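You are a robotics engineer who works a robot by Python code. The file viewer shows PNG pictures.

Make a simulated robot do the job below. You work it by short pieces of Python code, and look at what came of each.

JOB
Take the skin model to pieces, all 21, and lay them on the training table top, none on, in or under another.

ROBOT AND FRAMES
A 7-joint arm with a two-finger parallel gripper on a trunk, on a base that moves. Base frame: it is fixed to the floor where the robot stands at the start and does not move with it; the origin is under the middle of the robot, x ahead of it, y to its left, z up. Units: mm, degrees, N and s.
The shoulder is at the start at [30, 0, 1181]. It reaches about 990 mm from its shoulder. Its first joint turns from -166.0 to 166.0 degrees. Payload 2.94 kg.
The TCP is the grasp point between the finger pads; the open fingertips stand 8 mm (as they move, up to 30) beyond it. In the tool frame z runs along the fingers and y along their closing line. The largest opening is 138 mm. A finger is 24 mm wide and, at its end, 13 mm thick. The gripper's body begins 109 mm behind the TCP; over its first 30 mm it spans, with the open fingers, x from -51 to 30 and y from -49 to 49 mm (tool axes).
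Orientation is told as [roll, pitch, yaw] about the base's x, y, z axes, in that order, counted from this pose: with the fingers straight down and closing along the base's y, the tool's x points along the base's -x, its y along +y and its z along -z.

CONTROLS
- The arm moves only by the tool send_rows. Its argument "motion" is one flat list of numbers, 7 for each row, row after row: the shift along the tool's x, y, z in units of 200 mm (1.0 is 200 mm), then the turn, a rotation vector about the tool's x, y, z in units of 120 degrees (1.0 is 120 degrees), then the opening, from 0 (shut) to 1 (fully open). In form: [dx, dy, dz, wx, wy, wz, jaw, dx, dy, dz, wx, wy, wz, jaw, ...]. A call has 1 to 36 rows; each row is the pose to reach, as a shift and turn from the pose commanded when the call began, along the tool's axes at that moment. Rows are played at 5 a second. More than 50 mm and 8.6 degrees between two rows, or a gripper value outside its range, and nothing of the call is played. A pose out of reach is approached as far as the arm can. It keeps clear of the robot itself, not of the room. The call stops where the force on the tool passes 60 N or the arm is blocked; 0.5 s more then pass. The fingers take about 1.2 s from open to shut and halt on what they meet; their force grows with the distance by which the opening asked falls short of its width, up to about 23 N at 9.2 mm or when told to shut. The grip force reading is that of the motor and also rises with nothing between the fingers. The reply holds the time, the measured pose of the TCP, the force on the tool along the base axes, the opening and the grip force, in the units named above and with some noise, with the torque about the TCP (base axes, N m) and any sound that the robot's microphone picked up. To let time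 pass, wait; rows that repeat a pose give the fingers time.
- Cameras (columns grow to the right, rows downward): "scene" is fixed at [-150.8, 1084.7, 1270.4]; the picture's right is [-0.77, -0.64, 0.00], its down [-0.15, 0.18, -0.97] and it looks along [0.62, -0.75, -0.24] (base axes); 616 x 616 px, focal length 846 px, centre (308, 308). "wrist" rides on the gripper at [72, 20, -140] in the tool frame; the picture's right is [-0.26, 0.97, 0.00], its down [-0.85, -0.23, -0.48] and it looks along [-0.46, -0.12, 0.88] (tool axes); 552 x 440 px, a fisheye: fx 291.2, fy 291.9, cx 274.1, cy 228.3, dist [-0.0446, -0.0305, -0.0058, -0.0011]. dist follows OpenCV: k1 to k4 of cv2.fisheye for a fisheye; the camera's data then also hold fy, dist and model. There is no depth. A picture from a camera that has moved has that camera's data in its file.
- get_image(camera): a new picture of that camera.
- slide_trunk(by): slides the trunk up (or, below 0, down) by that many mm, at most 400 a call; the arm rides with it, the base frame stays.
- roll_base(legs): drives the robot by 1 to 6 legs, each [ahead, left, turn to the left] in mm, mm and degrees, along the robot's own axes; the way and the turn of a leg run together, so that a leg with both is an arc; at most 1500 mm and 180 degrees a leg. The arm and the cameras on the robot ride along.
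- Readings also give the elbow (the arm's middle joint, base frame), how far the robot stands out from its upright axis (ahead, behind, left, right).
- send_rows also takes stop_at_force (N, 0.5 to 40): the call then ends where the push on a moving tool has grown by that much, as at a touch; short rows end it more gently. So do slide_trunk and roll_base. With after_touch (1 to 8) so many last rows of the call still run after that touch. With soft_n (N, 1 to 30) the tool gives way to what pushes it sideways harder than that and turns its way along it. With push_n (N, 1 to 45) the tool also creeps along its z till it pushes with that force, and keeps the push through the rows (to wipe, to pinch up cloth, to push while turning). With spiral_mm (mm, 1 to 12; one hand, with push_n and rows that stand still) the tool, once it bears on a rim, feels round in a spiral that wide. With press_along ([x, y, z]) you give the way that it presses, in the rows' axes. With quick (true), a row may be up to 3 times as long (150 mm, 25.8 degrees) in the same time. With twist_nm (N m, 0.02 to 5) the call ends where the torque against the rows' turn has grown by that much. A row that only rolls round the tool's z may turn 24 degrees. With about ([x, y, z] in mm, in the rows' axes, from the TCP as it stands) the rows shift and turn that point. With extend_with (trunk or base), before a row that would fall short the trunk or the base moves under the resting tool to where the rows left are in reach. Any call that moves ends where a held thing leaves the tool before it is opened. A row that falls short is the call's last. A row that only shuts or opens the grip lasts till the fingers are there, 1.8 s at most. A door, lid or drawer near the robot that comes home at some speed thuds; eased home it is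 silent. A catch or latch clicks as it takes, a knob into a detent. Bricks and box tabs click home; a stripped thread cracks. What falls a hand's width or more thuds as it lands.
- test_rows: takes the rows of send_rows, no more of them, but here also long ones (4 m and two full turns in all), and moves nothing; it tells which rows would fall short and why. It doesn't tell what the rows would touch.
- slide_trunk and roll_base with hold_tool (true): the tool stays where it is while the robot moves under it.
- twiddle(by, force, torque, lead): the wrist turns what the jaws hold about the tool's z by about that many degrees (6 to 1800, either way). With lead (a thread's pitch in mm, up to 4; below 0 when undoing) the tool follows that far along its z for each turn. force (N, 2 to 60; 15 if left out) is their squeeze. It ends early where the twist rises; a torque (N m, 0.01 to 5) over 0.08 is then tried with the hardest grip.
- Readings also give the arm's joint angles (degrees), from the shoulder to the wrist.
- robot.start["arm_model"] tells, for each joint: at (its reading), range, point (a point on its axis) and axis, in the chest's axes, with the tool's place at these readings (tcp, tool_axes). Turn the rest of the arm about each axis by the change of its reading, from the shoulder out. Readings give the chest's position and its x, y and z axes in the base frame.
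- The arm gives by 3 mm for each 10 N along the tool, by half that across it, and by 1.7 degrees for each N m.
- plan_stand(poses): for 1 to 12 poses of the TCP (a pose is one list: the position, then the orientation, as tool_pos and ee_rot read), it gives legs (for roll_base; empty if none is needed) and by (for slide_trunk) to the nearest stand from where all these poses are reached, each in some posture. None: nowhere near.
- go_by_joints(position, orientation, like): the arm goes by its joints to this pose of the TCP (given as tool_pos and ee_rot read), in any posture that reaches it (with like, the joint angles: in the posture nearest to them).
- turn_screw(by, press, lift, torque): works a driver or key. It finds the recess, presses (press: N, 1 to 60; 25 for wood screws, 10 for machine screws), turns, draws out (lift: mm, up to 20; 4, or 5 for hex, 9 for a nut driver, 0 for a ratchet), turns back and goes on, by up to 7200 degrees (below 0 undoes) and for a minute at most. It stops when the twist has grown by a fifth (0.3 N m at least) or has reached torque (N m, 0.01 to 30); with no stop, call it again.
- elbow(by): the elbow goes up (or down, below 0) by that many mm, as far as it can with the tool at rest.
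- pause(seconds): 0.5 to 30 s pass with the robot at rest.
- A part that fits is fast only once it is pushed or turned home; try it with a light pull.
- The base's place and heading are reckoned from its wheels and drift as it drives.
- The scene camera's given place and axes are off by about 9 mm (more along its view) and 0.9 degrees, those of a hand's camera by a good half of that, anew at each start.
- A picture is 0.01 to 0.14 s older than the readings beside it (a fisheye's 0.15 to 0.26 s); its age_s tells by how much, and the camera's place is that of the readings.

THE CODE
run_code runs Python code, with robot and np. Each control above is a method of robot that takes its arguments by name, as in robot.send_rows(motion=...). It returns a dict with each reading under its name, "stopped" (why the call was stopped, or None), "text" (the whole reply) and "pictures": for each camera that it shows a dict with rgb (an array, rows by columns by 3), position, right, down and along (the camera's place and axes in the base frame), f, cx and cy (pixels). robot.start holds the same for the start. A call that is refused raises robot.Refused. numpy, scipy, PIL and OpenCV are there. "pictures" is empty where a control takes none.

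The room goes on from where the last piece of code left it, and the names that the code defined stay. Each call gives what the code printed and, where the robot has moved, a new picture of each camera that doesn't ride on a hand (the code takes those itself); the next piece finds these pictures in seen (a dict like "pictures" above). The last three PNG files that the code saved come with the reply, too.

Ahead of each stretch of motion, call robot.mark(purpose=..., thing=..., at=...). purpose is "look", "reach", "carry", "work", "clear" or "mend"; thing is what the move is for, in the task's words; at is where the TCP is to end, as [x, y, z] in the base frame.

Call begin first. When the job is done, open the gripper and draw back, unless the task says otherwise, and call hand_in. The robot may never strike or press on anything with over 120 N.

Request:
begin()

```text
The code runs in /workdir/runs/start0.
clock: 0.0
tool_pos: [472.9, -106.7, 1230.4]
ee_rot: [0.0, 0.0, 0.0]
force: [0.0, -0.1, 0.1]
torque: [-0.01, -0.01, 0.04]
opening: 138.1
grasp_force: 0.0
joint angles: [-2.5, 11.9, -19.2, 88.4, 3.9, 80.4, -17.0]
elbow: [140.4, -9.0, 1527.1]
trunk travel left (down, up): [-401.0, 52.0]
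robot x, y, heading: [-1.7, -0.4, -0.2]
stands out: [523.0, 283.0, 283.0, 283.0]
chest position: [0.3, -0.0, 1180.3]
chest axes: [[1.0, 0.0, 0.0], [0.0, 1.0, 0.0], [0.0, 0.0, 1.0]]
at 0 s; pictures: scene
```

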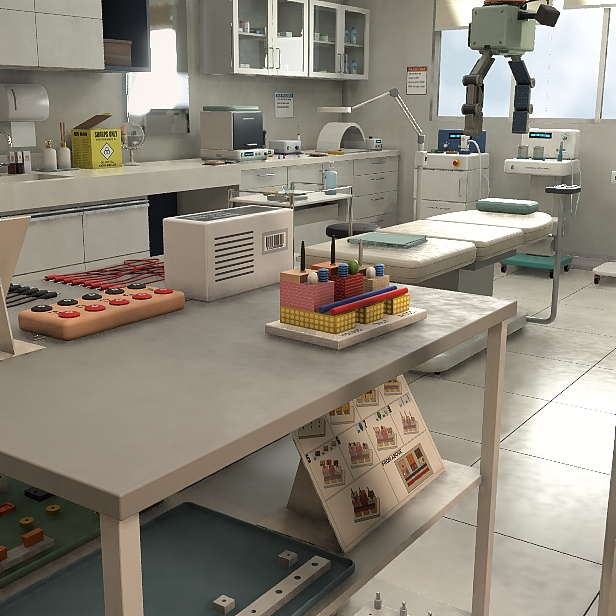

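```python
from PIL import Image
import cv2
print(robot.start.keys())
for k,v in robot.start.items():
    if k not in('pictures',): print(k,v)
s=robot.get_image(camera='scene'); w=robot.get_image(camera='wrist')
print(s['text']); print(w['text'])
S=s['pictures']['scene']; W=w['pictures']['wrist']
print({k:v for k,v in S.items() if k!='rgb'}); print({k:v for k,v in W.items() if k!='rgb'})
Image.fromarray(S['rgb']).crop((245,215,445,365)).resize((1400,1050),Image.LANCZOS).save('a.png')
Image.fromarray(W['rgb']).resize((1104,880),Image.LANCZOS).save('b.png')
Image.fromarray(S['rgb']).crop((275,360,475,560)).resize((1200,1200),Image.LANCZOS).save('c.png')
```

```text
dict_keys(['stopped', 'text', 'clock', 'tool_pos', 'ee_rot', 'force', 'torque', 'opening', 'grasp_force', 'joint angles', 'elbow', 'trunk travel left (down, up)', 'robot x, y, heading', 'stands out', 'chest position', 'chest axes', 'pictures', 'arm_model'])
stopped None
text clock: 0.0
tool_pos: [472.9, -106.7, 1230.4]
ee_rot: [0.0, 0.0, 0.0]
force: [0.0, -0.1, 0.1]
torque: [-0.01, -0.01, 0.04]
opening: 138.1
grasp_force: 0.0
joint angles: [-2.5, 11.9, -19.2, 88.4, 3.9, 80.4, -17.0]
elbow: [140.4, -9.0, 1527.1]
trunk travel left (down, up): [-401.0, 52.0]
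robot x, y, heading: [-1.7, -0.4, -0.2]
stands out: [523.0, 283.0, 283.0, 283.0]
chest position: [0.3, -0.0, 1180.3]
chest axes: [[1.0, 0.0, 0.0], [0.0, 1.0, 0.0], [0.0, 0.0, 1.0]]
clock 0.0
tool_pos [472.9, -106.7, 1230.4]
ee_rot [0.0, 0.0, 0.0]
force [0.0, -0.1, 0.1]
torque [-0.01, -0.01, 0.04]
opening 138.1
grasp_force 0.0
joint angles [-2.5, 11.9, -19.2, 88.4, 3.9, 80.4, -17.0]
elbow [140.4, -9.0, 1527.1]
trunk travel left (down, up) [-401.0, 52.0]
robot x, y, heading [-1.7, -0.4, -0.2]
stands out [523.0, 283.0, 283.0, 283.0]
chest position [0.3, -0.0, 1180.3]
chest axes [[1.0, 0.0, 0.0], [0.0, 1.0, 0.0], [0.0, 0.0, 1.0]]
arm_model {'at': [-2.5, 11.9, -19.21, 88.39, 3.94, 80.37, -17.0], 'range': [[-164.0, 164.0], [-84.0, 118.0], [-147.0, 147.0], [2.0, 147.0], [-164.0, 164.0], [-115.0, 115.0], [-172.0, 172.0]], 'point': [[30.0, 0.0, -140.0], [30.0, 0.0, 0.0], [52.3, 1.0, 105.7], [136.2, -6.6, 345.6], [248.0, -38.3, 360.5], [472.4, -106.9, 320.8], [472.4, -106.9, 250.8]], 'axis': [[0.0, 0.0, -1.0], [-0.0436, 0.999, 0.0], [0.206, 0.009, 0.9785], [0.2805, 0.9575, -0.0678], [0.9429, -0.288, -0.1671], [0.2921, 0.9564, -0.0001], [0.0001, -0.0002, -1.0]], 'slides': [False, False, False, False, False, False, False], 'tcp': [472.4, -106.9, 48.8], 'tool_axes': [[-1.0, -0.0003, -0.0001], [-0.0003, 1.0, -0.0002], [0.0001, -0.0002, -1.0]]}
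taken
taken
{'position': array([-150.8, 1084.7, 1270.4]), 'right': array([-0.7684, -0.6399,  0.    ]), 'down': array([-0.154 ,  0.185 , -0.9706]), 'along': array([ 0.6211, -0.7458, -0.2407]), 'f': 846.2, 'cx': 308.0, 'cy': 308.0, 'age_s': 0.05}
{'position': array([ 398.3,  -88.5, 1371. ]), 'right': array([ 2.633e-01,  9.648e-01, -6.000e-04]), 'down': array([ 0.8487, -0.2312,  0.4757]), 'along': array([ 0.4588, -0.1257, -0.8796]), 'f': 291.2, 'cx': 274.1, 'cy': 228.3, 'fy': 291.9, 'dist': array([-0.0446, -0.0305, -0.0058, -0.0011]), 'model': 'fisheye', 'age_s': 0.165}
at 0 s; pictures: a.png, b.png, c.png
```

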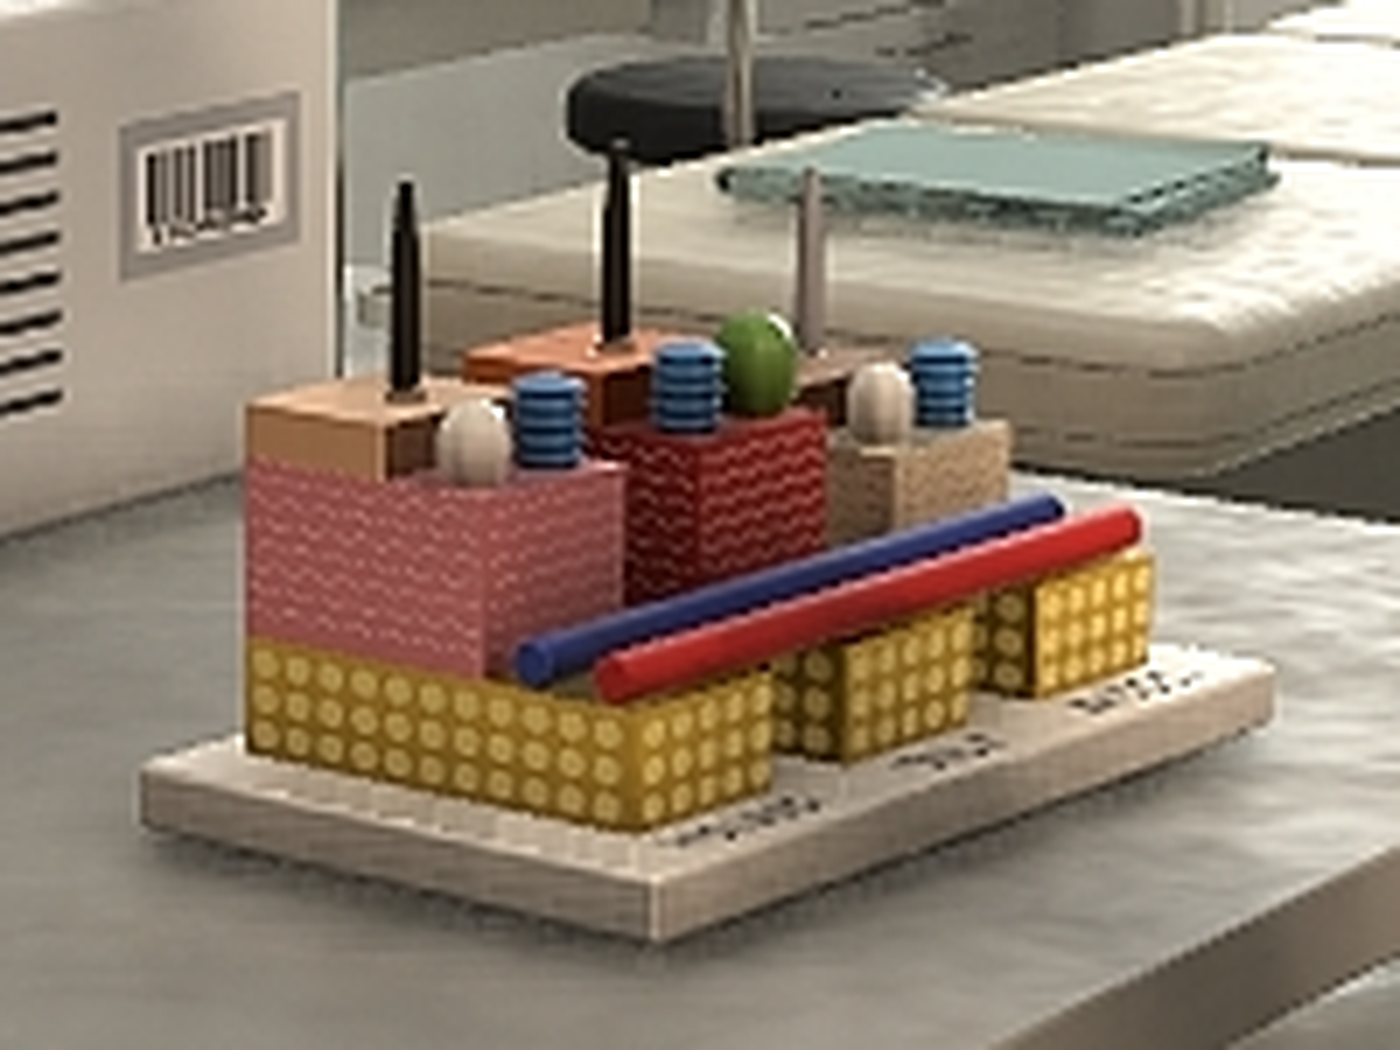

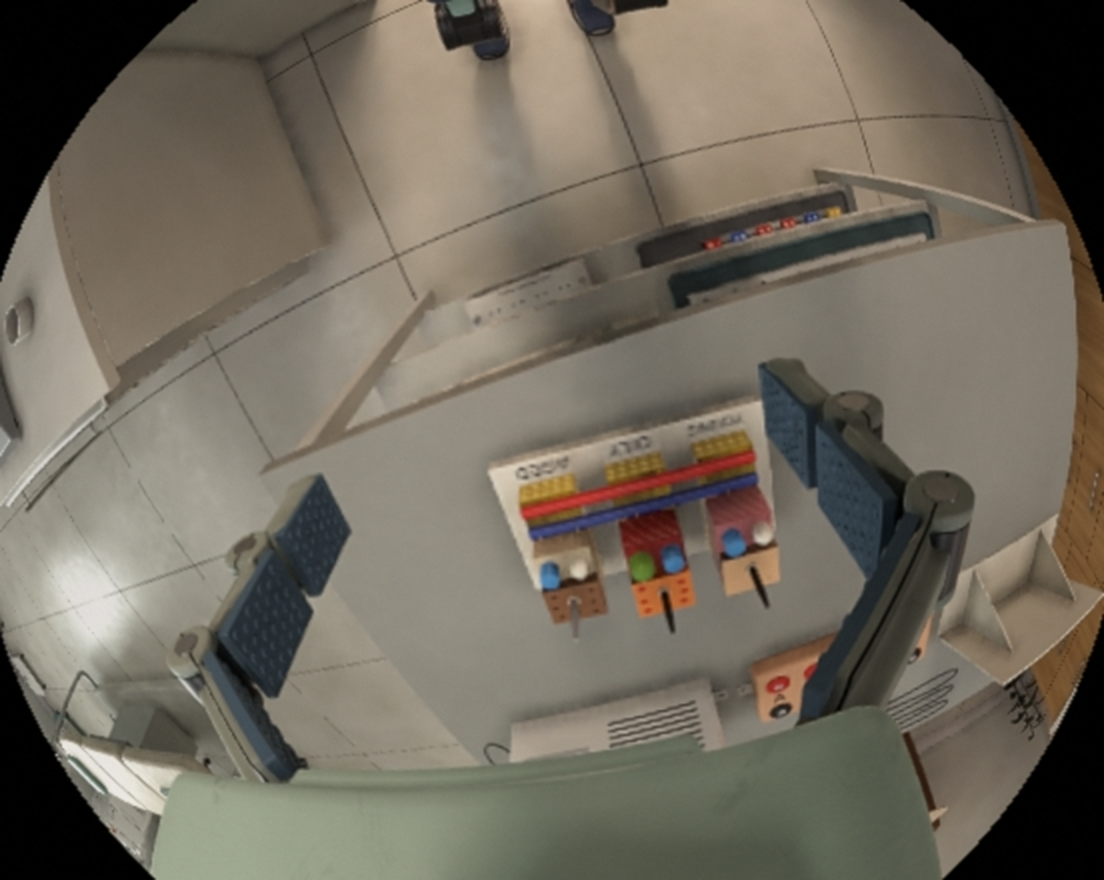

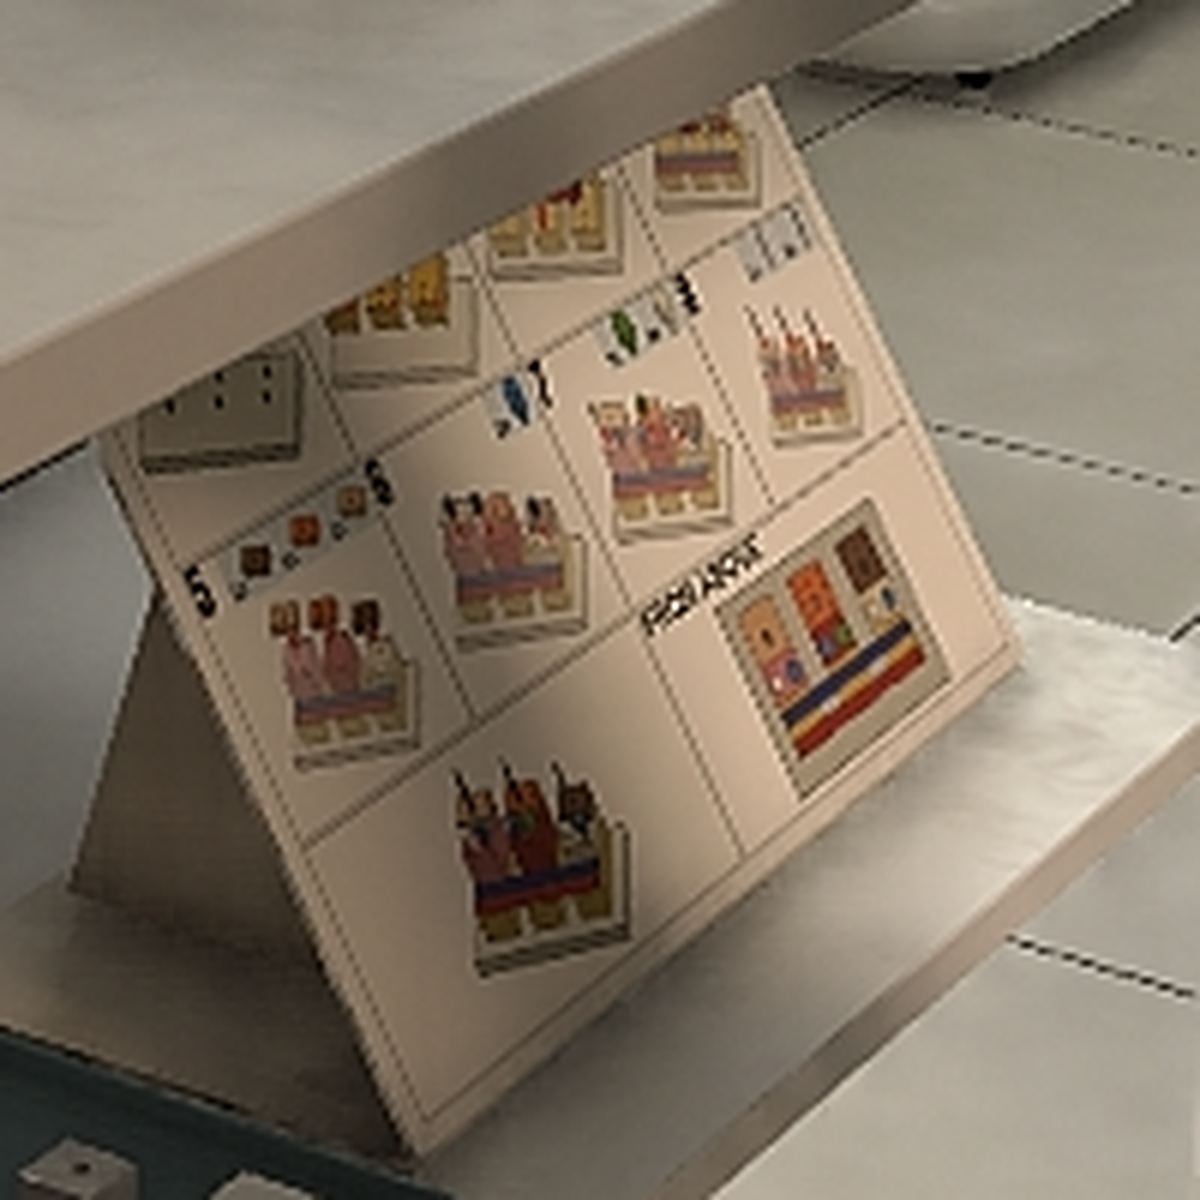

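```python
from scipy.spatial.transform import Rotation as Rot
from scipy.optimize import least_squares
from PIL import ImageDraw
np.set_printoptions(precision=2,suppress=True)
def shot(cam,n=6):
    ims=[];ps=[]
    for i in range(n):
        r=robot.get_image(camera=cam); P=r['pictures'][cam]; ims.append(P['rgb'].astype(float)); ps.append(P)
    P=dict(P); P['rgb']=np.mean(ims,0).round().astype(np.uint8)
    for k in('position','right','down','along'): P[k]=np.mean([p[k] for p in ps],0)
    return P
def camR(P):
    R=np.array([P['right'],P['down'],P['along']]); u,s,vt=np.linalg.svd(R); return u@vt
def proj(P,X):
    X=np.atleast_2d(np.array(X,float)); c=(X-P['position'])@camR(P).T
    if P.get('model')=='fisheye':
        r=np.hypot(c[:,0],c[:,1]); th=np.arctan2(r,c[:,2]); k=P['dist']
        td=th*(1+k[0]*th**2+k[1]*th**4+k[2]*th**6+k[3]*th**8)
        return np.stack([P['cx']+P['f']*td*c[:,0]/np.maximum(r,1e-9),P['cy']+P['fy']*td*c[:,1]/np.maximum(r,1e-9)],1)
    return np.stack([P['cx']+P['f']*c[:,0]/c[:,2],P['cy']+P['f']*c[:,1]/c[:,2]],1)
def ray(P,u,v):
    if P.get('model')=='fisheye':
        a=(u-P['cx'])/P['f'];b=(v-P['cy'])/P['fy'];td=np.hypot(a,b);th=td;k=P['dist']
        for i in range(30): th=td/(1+k[0]*th**2+k[1]*th**4+k[2]*th**6+k[3]*th**8)
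        d=np.array([np.sin(th)*a/max(td,1e-9),np.sin(th)*b/max(td,1e-9),np.cos(th)])
    else:
        d=np.array([(u-P['cx'])/P['f'],(v-P['cy'])/P['f'],1]);d/=np.linalg.norm(d)
    return camR(P).T@d
def onz(P,u,v,z):
    d=ray(P,u,v); return P['position']+d*(z-P['position'][2])/d[2]
def tri(obs):
    A=np.zeros((3,3));b=np.zeros(3)
    for P,u,v in obs:
        d=ray(P,u,v);M=np.eye(3)-np.outer(d,d);A+=M;b+=M@P['position']
    X=np.linalg.solve(A,b)
    return X,[np.round(proj(P,X)[0]-[u,v],1) for P,u,v in obs]
def crop(P,box,sc,name,grid=10,pts=None,lines=None):
    # pixel-centre coordinates: pixel i has centre i
    im=Image.fromarray(P['rgb']).crop(box).resize(((box[2]-box[0])*sc,(box[3]-box[1])*sc),Image.BICUBIC)
    d=ImageDraw.Draw(im)
    T=lambda u,v:((u-box[0]+.5)*sc,(v-box[1]+.5)*sc)
    if grid:
        for u in range((box[0]//grid+1)*grid,box[2],grid):
            x=T(u,0)[0]; d.line([(x,0),(x,8)],fill='cyan'); d.text((x+2,8),str(u),fill='cyan')
        for v in range((box[1]//grid+1)*grid,box[3],grid):
            y=T(0,v)[1]; d.line([(0,y),(8,y)],fill='cyan'); d.text((10,y-5),str(v),fill='cyan')
    if pts is not None:
        for u,v in proj(P,pts):
            x,y=T(u,v); d.ellipse([x-2,y-2,x+2,y+2],fill='lime')
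    if lines is not None:
        for L in lines:
            d.line([T(u,v) for u,v in proj(P,L)],fill='lime',width=1)
    im.save(name)
S0=shot('scene',10);W0=shot('wrist',10)
crop(S0,(255,230,435,360),8,'a.png')
crop(W0,(230,185,410,330),8,'b.png')
print(robot.get_image(camera='wrist').keys())
```

```text
dict_keys(['stopped', 'text', 'taken', 'pictures'])
at 0 s; pictures: a.png, b.png
```

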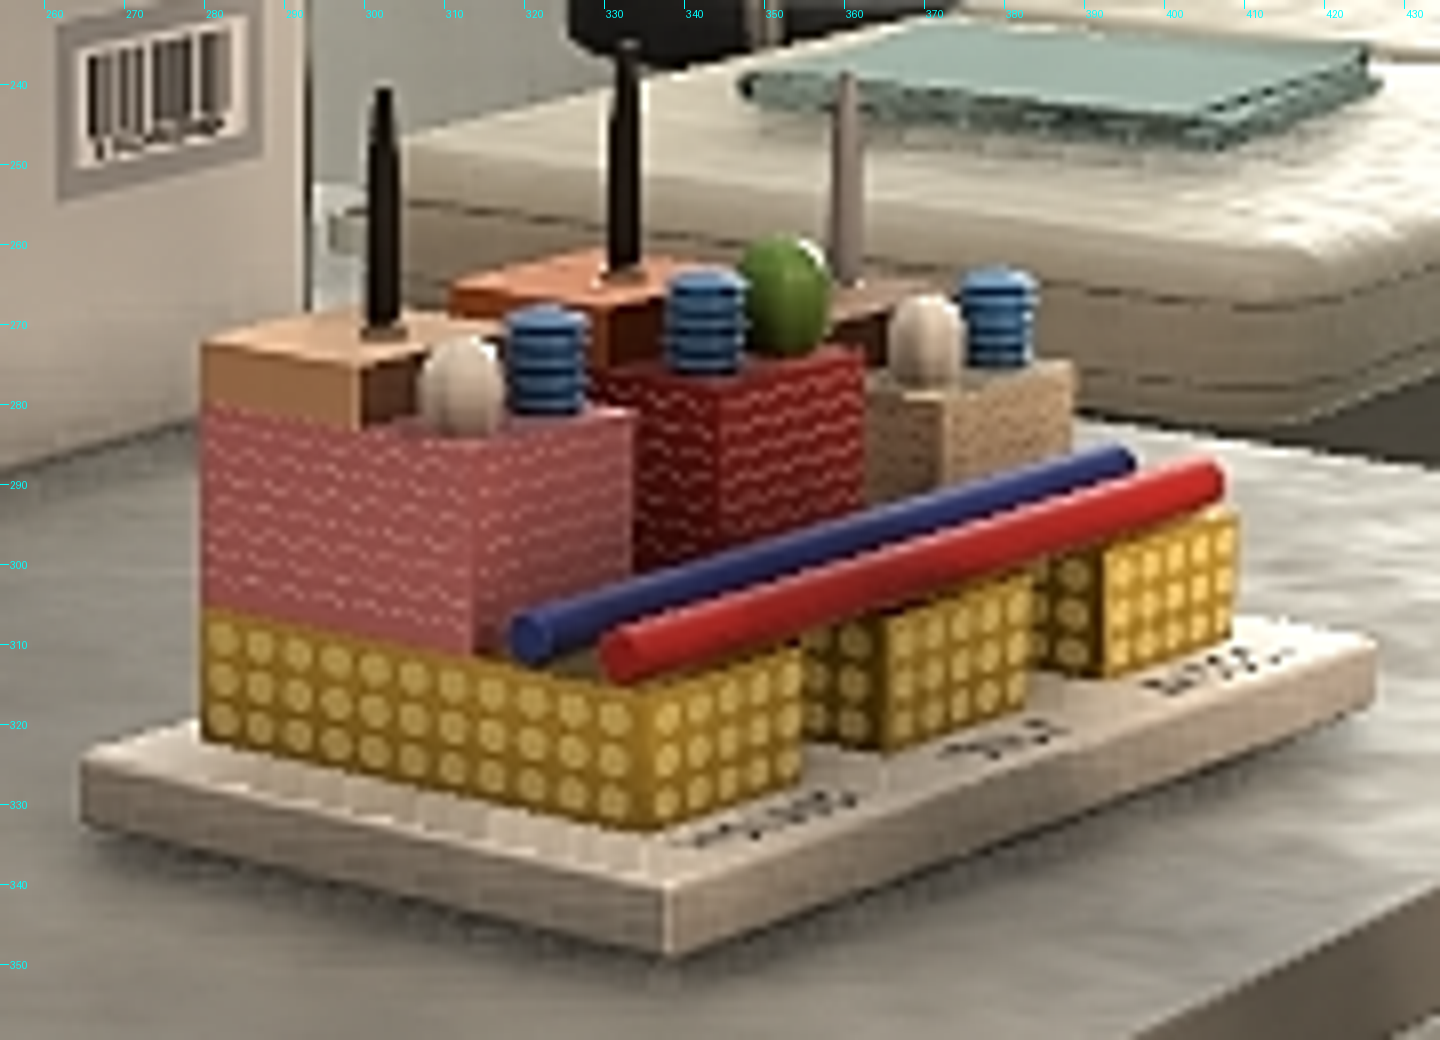

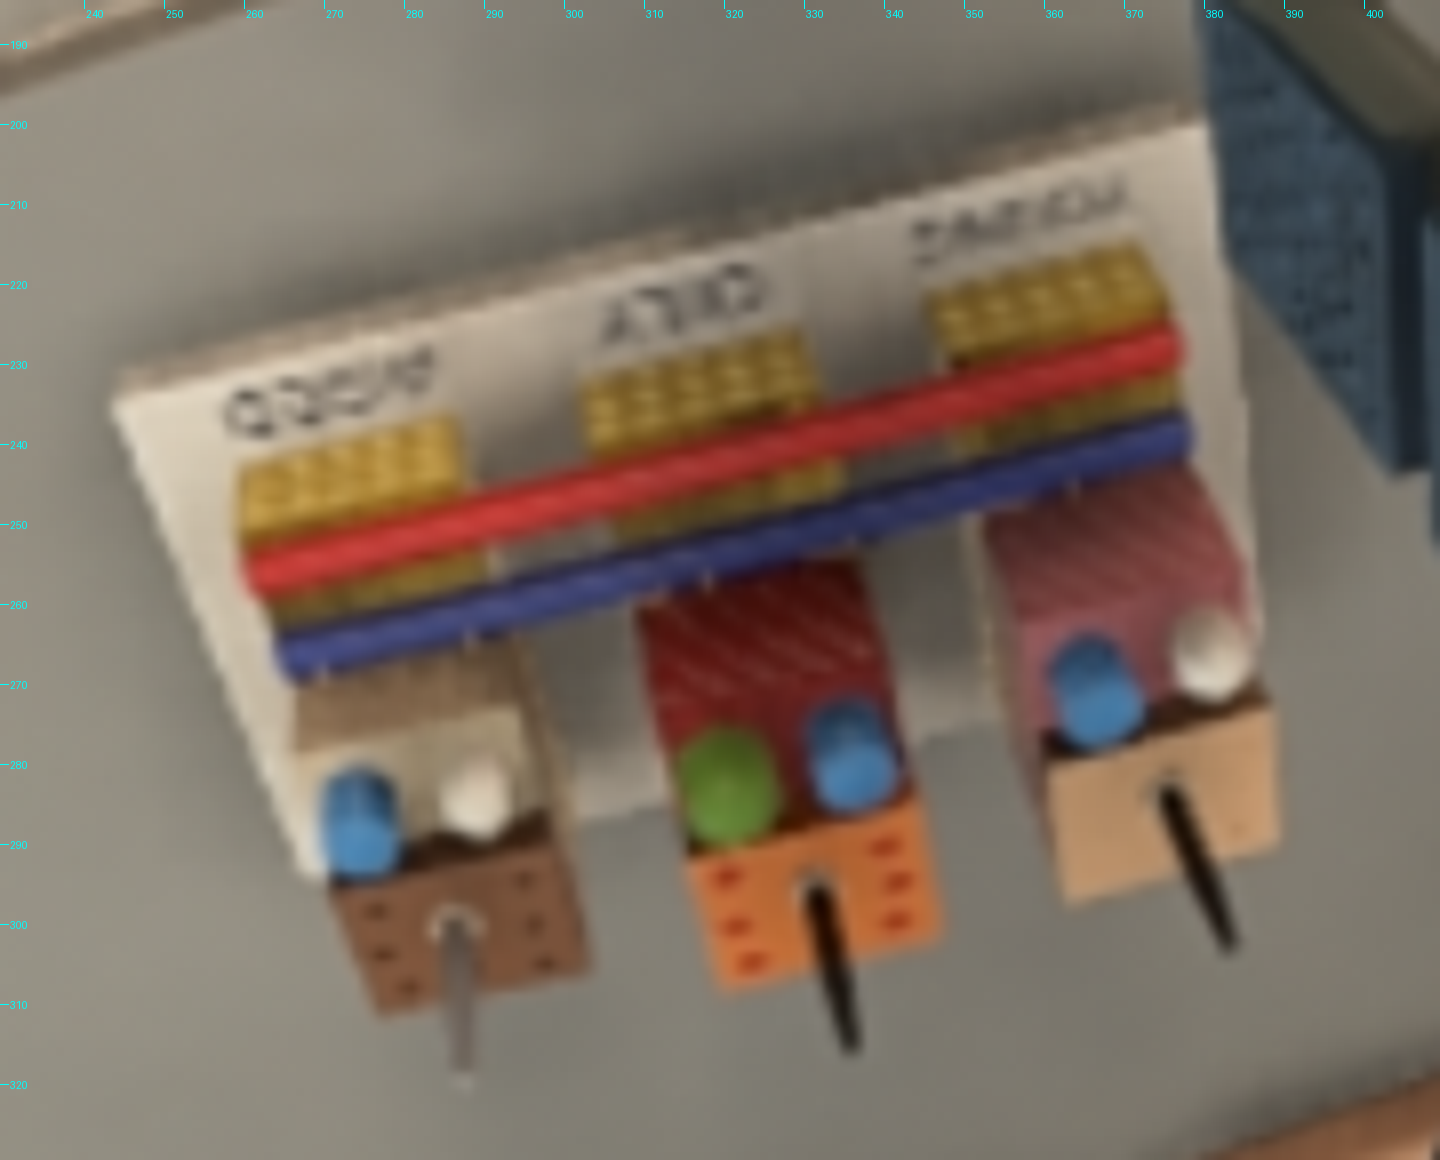

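```python
def px(box,sc,x,y): return (box[0]+x/sc-.5,box[1]+y/sc-.5)
sa=lambda x,y:px((255,230),8,x,y); wb=lambda x,y:px((230,185),8,x,y)
F0={'hairN_tip':((384,88),(1231,950)),'hairO_tip':((628,42),(853,1052)),'hairA_tip':((847,72),(463,1080)),
'hairN_b':((384,333),(1166,790)),'hairO_b':((624,275),(815,888)),'hairA_b':((846,285),(455,925)),
'board_fr':((1376,645),(110,403)),
'blueN':((548,314),(1101,712)),'blueO':((706,277),(856,778)),'blueA':((998,275),(362,846)),
'whiteN':((461,388),(1212,655)),'green':((783,296),(728,787)),'whiteA':((927,343),(476,797)),
'epiN_fl':((361,366),(1275,705)),'epiN_bl':((201,345),(1282,846)),'epiO_bl':((450,288),(945,940)),'epiO_fl':((607,309),(918,798)),
'fatN_flb':((648,833),(1138,238)),'fatN_frb':((800,782),(922,290)),'fatO_flb':((886,755),(803,328)),'fatO_frb':((1025,708),(580,378)),'fatA_flb':((1103,682),(457,412)),'fatA_frb':((1233,636),(237,466)),
'red_l':((620,658),(1183,343)),'blue_l':((530,637),(1192,433)),'derA_frt':((1075,364),(293,755)),'derA_flt':((945,399),(520,706)),'derN_frt':((635,412),(1020,628))}
for k,(a,b) in F0.items():
    X,e=tri([(S0,*sa(*a)),(W0,*wb(*b))]); print(k,X,e)
print('table corner',tri([(S0,517,301),(W0,131,236)]), tri([(S0,120,495),(W0,532,112)]))
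crop(S0,(0,180,616,560),2,'a.png',grid=20)
crop(W0,(0,0,552,440),3,'b.png',grid=20)
```

```text
hairN_tip [ 760.43    3.59 1036.15] [array([0.5, 0.6]), array([0.4, 0.6])]
hairO_tip [ 761.04  -80.   1036.15] [array([0.3, 0.3]), array([0.3, 0.4])]
hairA_tip [ 762.3  -163.61 1018.88] [array([0.4, 0.3]), array([0.3, 0.4])]
hairN_b [759.72   3.82 983.24] [array([0.8, 0.8]), array([0.6, 0.8])]
hairO_b [761.29 -80.05 983.66] [array([0.5, 0.5]), array([0.4, 0.6])]
hairA_b [ 761.47 -163.53  969.08] [array([0.4, 0.3]), array([0.3, 0.4])]
board_fr [ 648.01 -217.18  891.07] [array([0.6, 0.2]), array([0.4, 0.5])]
blueN [726.8  -11.07 989.27] [array([0.9, 0.8]), array([0.6, 0.9])]
blueO [727.7  -66.64 989.14] [array([0.7, 0.6]), array([0.5, 0.8])]
blueA [ 728.11 -176.96  973.65] [array([0.4, 0.3]), array([0.3, 0.4])]
whiteN [727.55  17.7  978.32] [array([0.6, 0.5]), array([0.4, 0.6])]
green [727.95 -94.34 981.09] [array([0.5, 0.4]), array([0.4, 0.5])]
whiteA [ 729.89 -151.02  961.85] [array([0.2, 0.1]), array([0.1, 0.2])]
epiN_fl [743.28  31.12 982.83] [array([0.7, 0.7]), array([0.5, 0.7])]
epiN_bl [787.68  31.98 981.98] [array([0.4, 0.4]), array([0.3, 0.4])]
epiO_bl [789.08 -52.45 981.65] [array([0.3, 0.3]), array([0.2, 0.3])]
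epiO_fl [744.32 -53.26 981.81] [array([0.8, 0.7]), array([0.6, 0.8])]
fatN_flb [667.19  30.3  895.64] [array([0.7, 0.5]), array([0.4, 0.6])]
fatN_frb [668.06 -23.59 894.78] [array([1. , 0.6]), array([0.6, 0.8])]
fatO_flb [669.03 -53.8  894.98] [array([0.3, 0.2]), array([0.2, 0.3])]
fatO_frb [ 669.39 -107.4   894.21] [array([0.7, 0.4]), array([0.5, 0.6])]
fatA_flb [ 670.02 -137.81  894.31] [array([0.5, 0.2]), array([0.3, 0.4])]
fatA_frb [ 670.88 -192.21  894.27] [array([0.6, 0.3]), array([0.4, 0.5])]
red_l [676.02  29.23 931.08] [array([0.5, 0.4]), array([0.3, 0.5])]
blue_l [699.87  29.14 931.72] [array([0.5, 0.4]), array([0.3, 0.4])]
derA_frt [ 714.84 -189.67  952.54] [array([0.4, 0.3]), array([0.3, 0.4])]
derA_flt [ 714.02 -136.48  953.21] [array([0.3, 0.2]), array([0.2, 0.3])]
derN_frt [714.05 -23.82 968.4 ] [array([0.5, 0.4]), array([0.4, 0.5])]
table corner (array([ 593.38, -468.79,  871.03]), [array([-0.9, -0.1]), array([-0.5, -0.5])]) (array([500.16, 598.9 , 876.53]), [array([2. , 1.8]), array([0.6, 0.8])])
at 0 s; pictures: a.png, b.png
```

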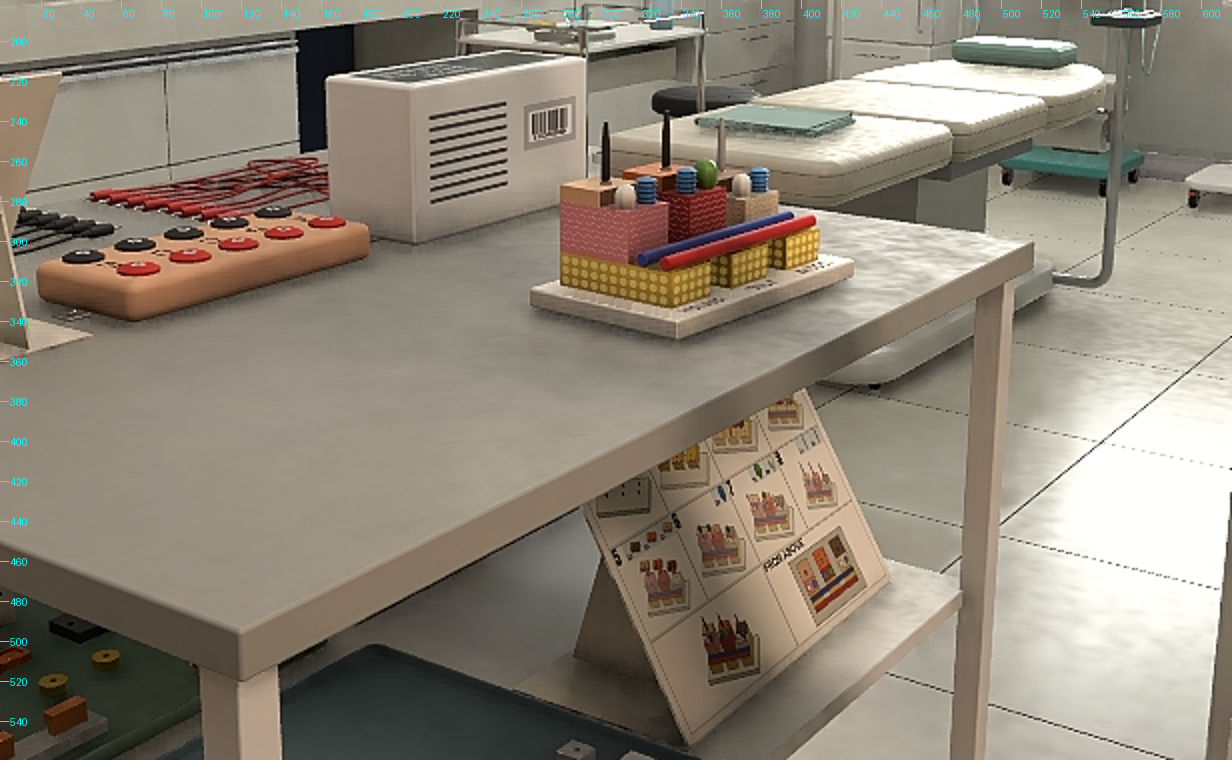

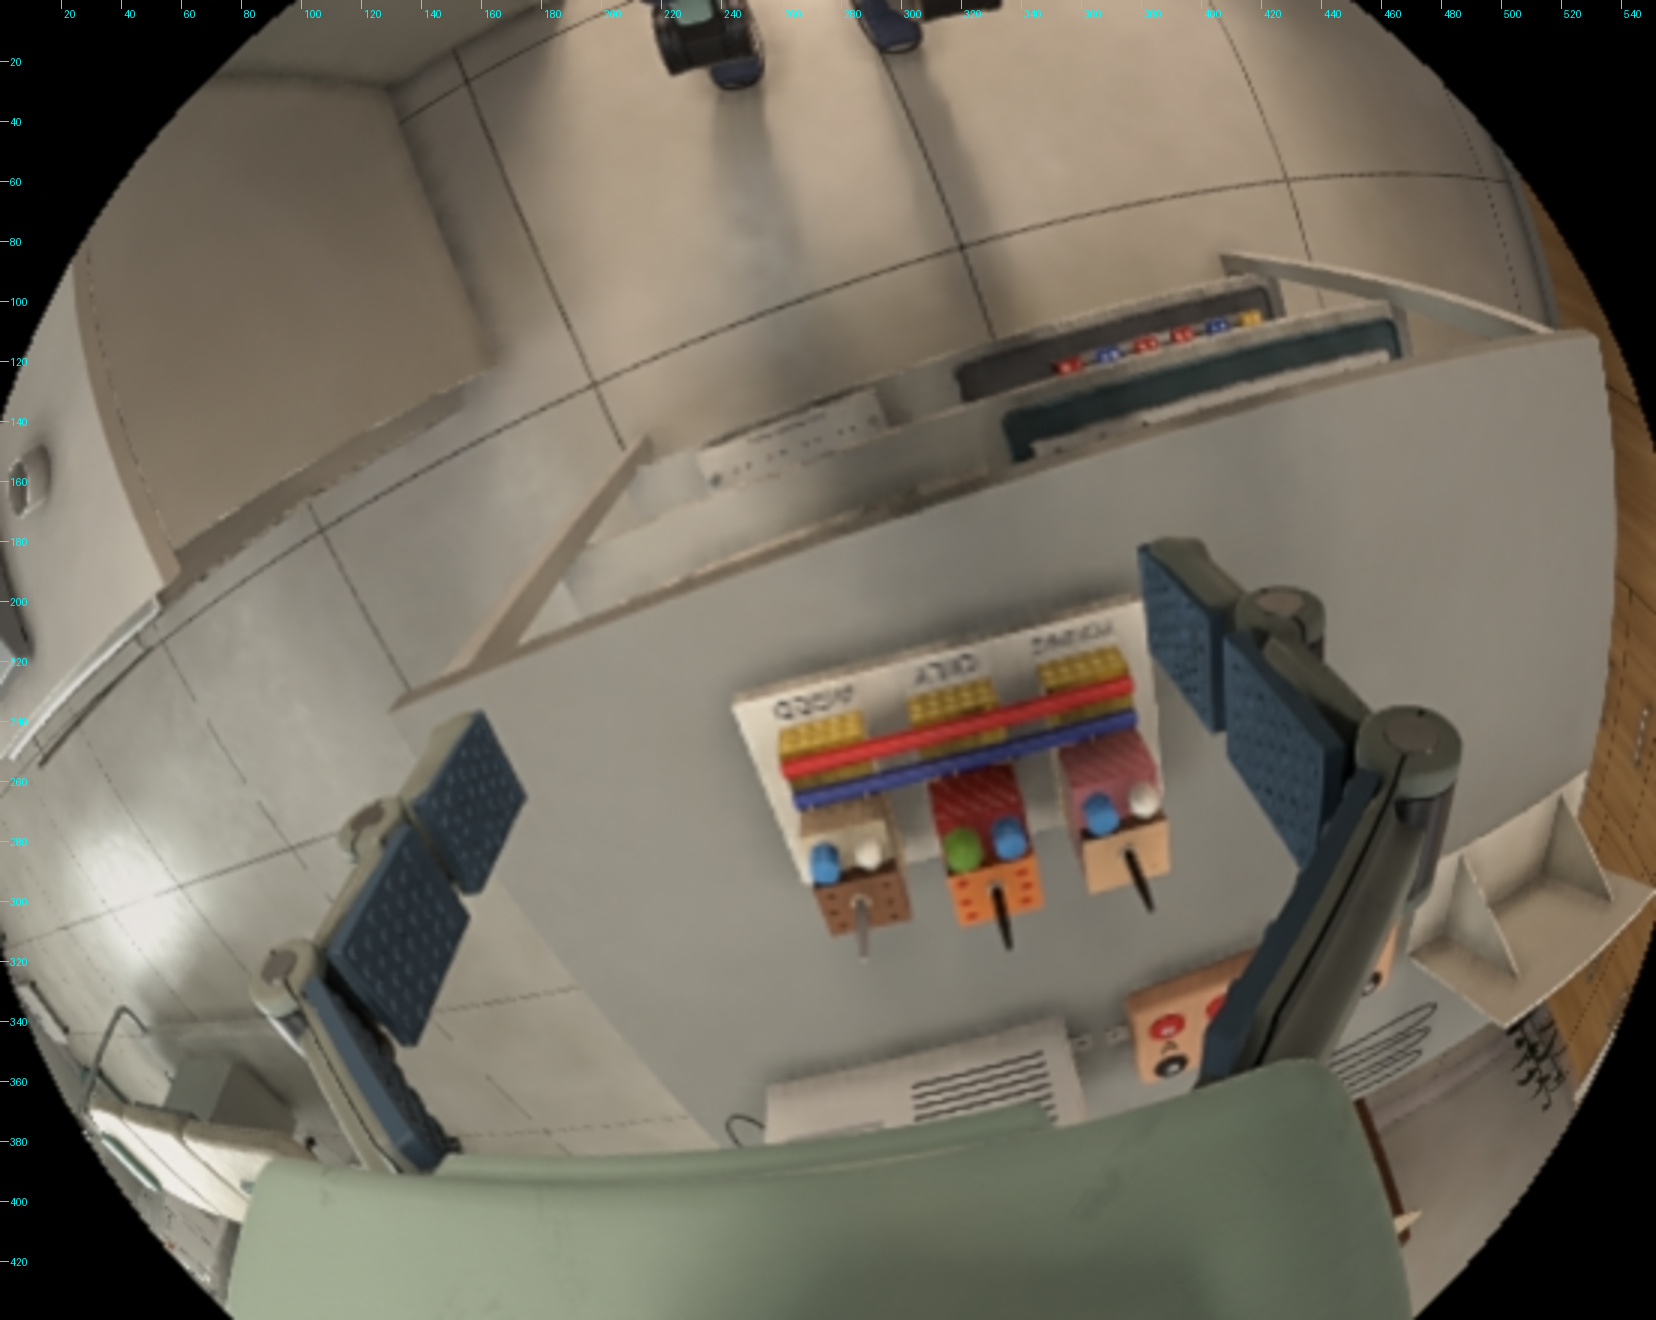

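```python
def ortho(P,z,xr=(450,1250),yr=(-550,700),sc=1,name='a.png',polys=None):
    xs=np.arange(xr[1],xr[0],-1/sc); ys=np.arange(yr[1],yr[0],-1/sc)
    YY,XX=np.meshgrid(ys,xs); uv=proj(P,np.stack([XX.ravel(),YY.ravel(),np.full(XX.size,z)],1)).astype(np.float32)
    im=cv2.remap(P['rgb'],uv[:,0].reshape(XX.shape),uv[:,1].reshape(XX.shape),cv2.INTER_CUBIC)
    im=Image.fromarray(im);d=ImageDraw.Draw(im)
    g=100 if sc<2 else (50 if sc<4 else 10)
    for x in range((xr[0]//g+1)*g,xr[1],g):
        d.text((2,(xr[1]-x)*sc-5),str(x),fill='cyan')
        for y in range((yr[0]//g+1)*g,yr[1],g):
            a,b=(yr[1]-y)*sc,(xr[1]-x)*sc; d.line([(a-2,b),(a+2,b)],fill='cyan');d.line([(a,b-2),(a,b+2)],fill='cyan')
    for y in range((yr[0]//g+1)*g,yr[1],g): d.text(((yr[1]-y)*sc-8,2),str(y),fill='cyan')
    for p in polys or []: d.line([((yr[1]-q[1])*sc,(xr[1]-q[0])*sc) for q in list(p)+[p[0]]],fill='lime')
    im.save(name)
ortho(W0,877,name='a.png'); ortho(S0,877,name='b.png')
crop(S0,(440,0,580,150),7,'c.png')
print(robot.plan_stand(poses=[[765,-164,1000,0,0,0],[820,350,900,0,0,0],[700,-330,900,0,0,0],[728,30,985,0,65,90]]))
```

```text
{'stopped': None, 'text': 'legs: [[225.0, 75.0, 0.0]]\nby: 0.0', 'legs': [[225.0, 75.0, 0.0]], 'by': 0.0, 'pictures': {}}
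at 0 s; pictures: scene, a.png, b.png, c.png
```

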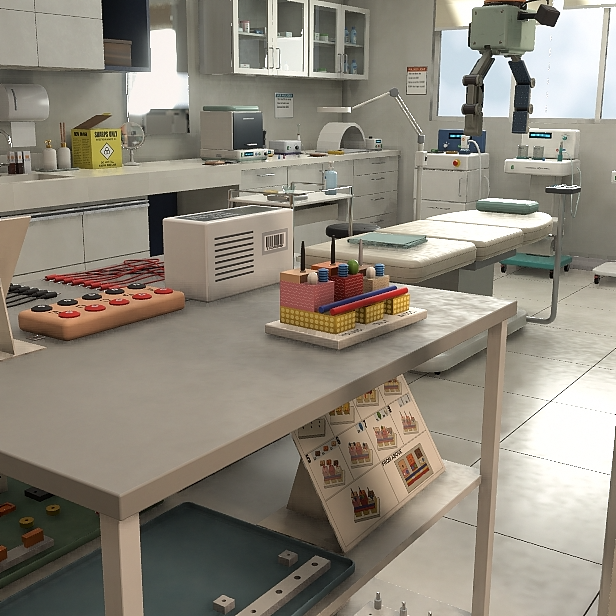

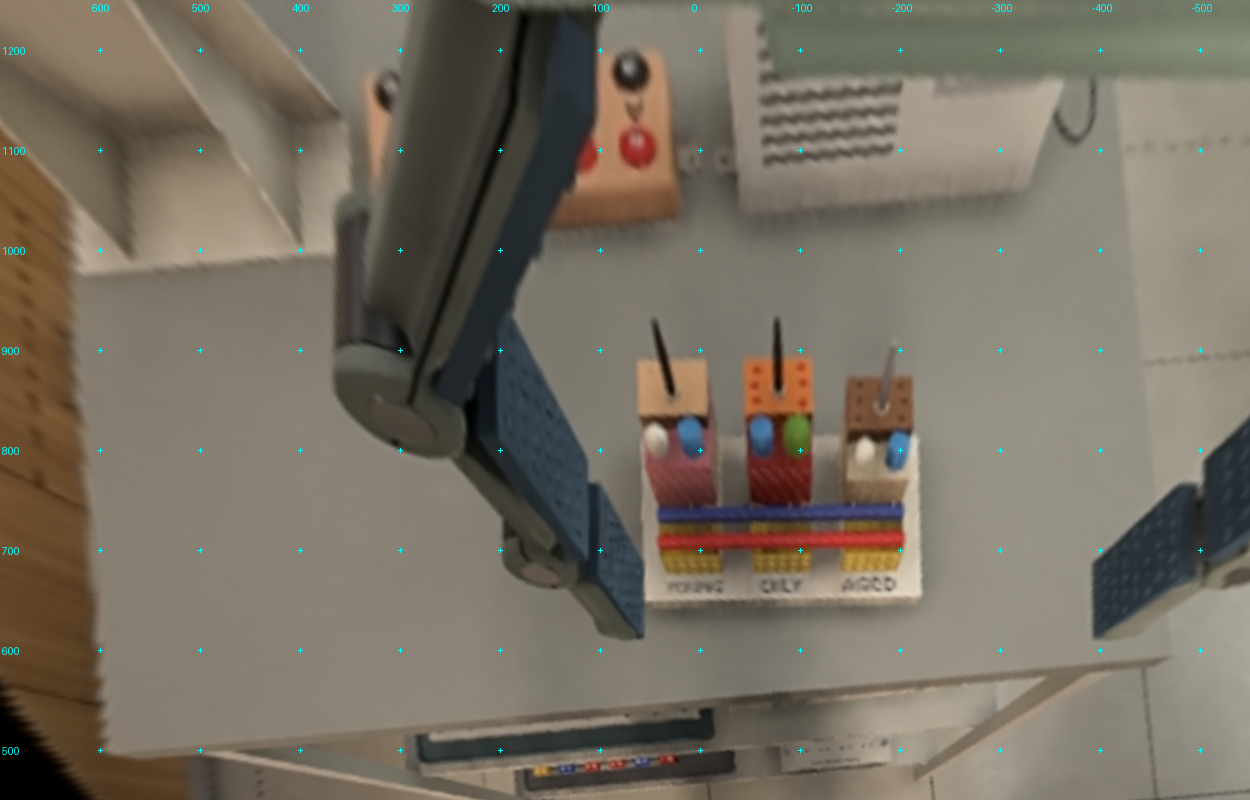

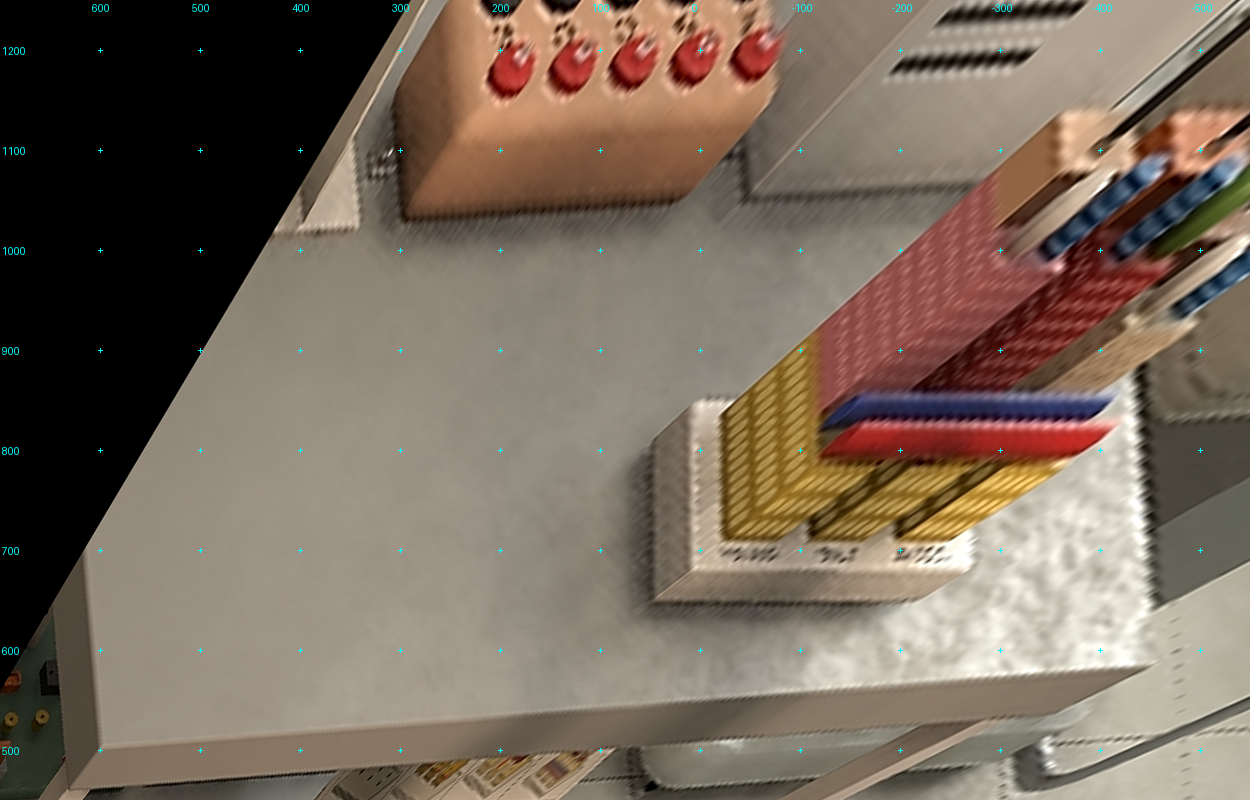

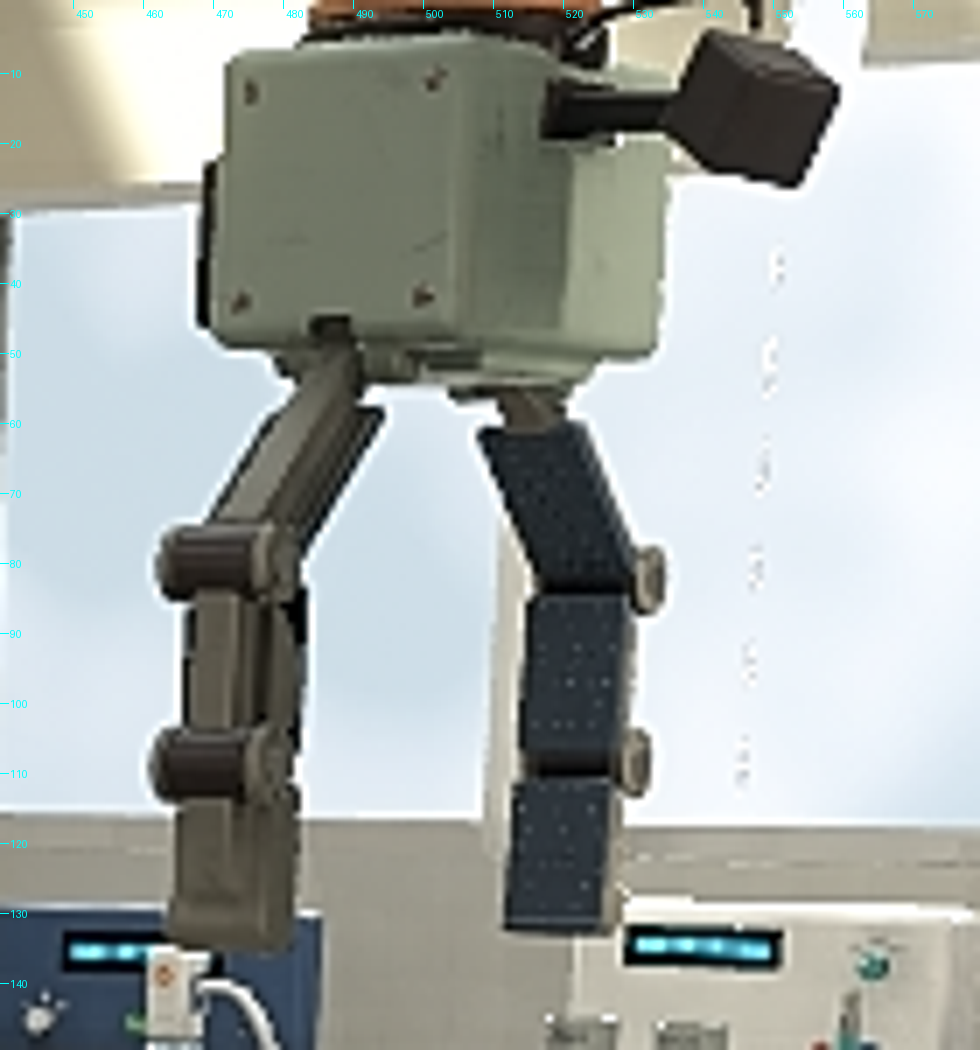

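```python
AM=robot.start['arm_model']
R0=np.diag([-1.,1,-1])
def RM(rpy): return Rot.from_euler('xyz',rpy,degrees=True).as_matrix()@R0
def RPY(R): return Rot.from_matrix(R@R0.T).as_euler('xyz',degrees=True)
def fk(q,chest):
    R=np.eye(3);t=np.zeros(3);pts=[];axs=[]
    for i in range(7):
        a=np.array(AM['axis'][i]);a/=np.linalg.norm(a);p=np.array(AM['point'][i])
        pts.append(R@p+t+chest);axs.append(R@a)
        Ri=Rot.from_rotvec(a*np.radians(q[i]-AM['at'][i])).as_matrix()
        t=R@(p-Ri@p)+t;R=R@Ri
    return R@np.array(AM['tcp'])+t+chest,R@np.array(AM['tool_axes']).T,np.array(pts),np.array(axs)
def ik(q,p,R,chest):
    q=np.array(q,float);lo,hi=np.array(AM['range']).T
    for it in range(200):
        pp,RR,pts,axs=fk(q,chest)
        e=np.r_[(p-pp)/300,Rot.from_matrix(R@RR.T).as_rotvec()]
        if np.linalg.norm(e)<1e-4:break
        J=np.r_[np.cross(axs,pp-pts).T/300,axs.T]
        e=e*min(1,.05/np.linalg.norm(e))
        q=np.clip(q+np.degrees(J.T@np.linalg.solve(J@J.T+1e-3*np.eye(6),e)),lo,hi)
    return q,np.linalg.norm(p-pp),pts
ch=np.array([190,70,1181.]);q=AM['at']
for p,o in [([760,30,1030],[0,65,90]),([760,30,1100],[0,65,90]),([800,150,910],[0,-15,90]),([760,-140,1010],[0,65,90]),([760,-164,990],[0,0,0]),([700,-330,910],[0,0,0]),([800,350,910],[0,0,0]),([728,40,985],[0,65,90]),([650,300,910],[0,-15,90]),([676,-80,960],[0,0,90]),([680,440,910],[0,0,0]),([850,150,910],[0,0,0])]:
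    q,e,pts=ik(q,np.array(p,float),RM(o),ch);print(p,o,q.round(0),round(e,1),pts[3].round(0))
```

```text
[760, 30, 1030] [0, 65, 90] [-29.  54. -12.  82. -50.  80. -45.] 0.0 [ 495.  213. 1367.]
[760, 30, 1100] [0, 65, 90] [-29.  47. -13.  82. -51.  84. -51.] 0.0 [ 472.  203. 1403.]
[800, 150, 910] [0, -15, 90] [ 13.  52.  22.  82.  -3.  47. -87.] 0.0 [ 520.   14. 1375.]
[760, -140, 1010] [0, 65, 90] [-21.  54. -24.  92. -55.  60. -46.] 0.0 [ 514.  166. 1369.]
[760, -164, 990] [0, 0, 0] [ 18.  44.  -9.  78.   7.  58. -28.] 0.0 [ 480.  -18. 1417.]
[700, -330, 910] [0, 0, 0] [ 35.  56.  -9.  69.   9.  56. -45.] 0.0 [ 478. -117. 1352.]
[800, 350, 910] [0, 0, 0] [-30.  60.  -9.  62.   9.  59.  21.] 0.0 [ 505.  232. 1333.]
[728, 40, 985] [0, 65, 90] [-36.  57. -19.  88. -44.  74. -41.] 0.0 [ 484.  250. 1350.]
[650, 300, 910] [0, -15, 90] [ -3.  39.  22. 111.   2.  27. -72.] 0.0 [ 469.   95. 1442.]
[676, -80, 960] [0, 0, 90] [  27.   32.   12.  106.   -9.   43. -101.] 0.0 [ 420.  -26. 1467.]
[680, 440, 910] [0, 0, 0] [-44.  51.  -9.  79.   9.  50.  33.] 0.0 [ 439.  277. 1380.]
[850, 150, 910] [0, 0, 0] [-12.  58.  -9.  65.   9.  57.   2.] 0.0 [ 538.  131. 1343.]
at 0 s; pictures: none, as the robot has not moved
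```

```python
robot.mark(purpose='reach',thing='skin model',at=[663,-37,1230])
r=robot.roll_base(legs=[[190,70,0]]);print(r['text'])
r1=r
S1=shot('scene',10);W1=shot('wrist',10)
print({k:v for k,v in W1.items() if k!='rgb'})
crop(W1,(0,0,552,440),2,'a.png',grid=20)
crop(W1,(170,70,370,240),8,'b.png')
```

```text
clock: 1.9
tool_pos: [662.3, -36.6, 1229.4]
ee_rot: [-0.1, 0.0, 0.2]
force: [-0.6, -0.1, -0.1]
torque: [0.01, 0.0, 0.01]
opening: 138.1
grasp_force: 0.0
joint angles: [-2.5, 11.9, -19.2, 88.4, 3.9, 80.4, -17.0]
elbow: [325.7, 63.5, 1525.5]
trunk travel left (down, up): [-401.0, 52.0]
robot x, y, heading: [185.7, 67.7, 0.3]
stands out: [524.0, 283.0, 283.0, 283.0]
chest position: [189.6, 69.6, 1181.0]
chest axes: [[1.0, 0.0037, -0.0002], [-0.0037, 1.0, -0.0001], [0.0002, 0.0001, 1.0]]
{'position': array([ 588.6,  -17.4, 1372.1]), 'right': array([0.26, 0.97, 0.  ]), 'down': array([ 0.85, -0.23,  0.48]), 'along': array([ 0.46, -0.12, -0.88]), 'f': 291.2, 'cx': 274.1, 'cy': 228.3, 'fy': 291.9, 'dist': array([-0.04, -0.03, -0.01, -0.  ]), 'model': 'fisheye', 'age_s': 0.175}
at 2 s; pictures: scene, a.png, b.png
```

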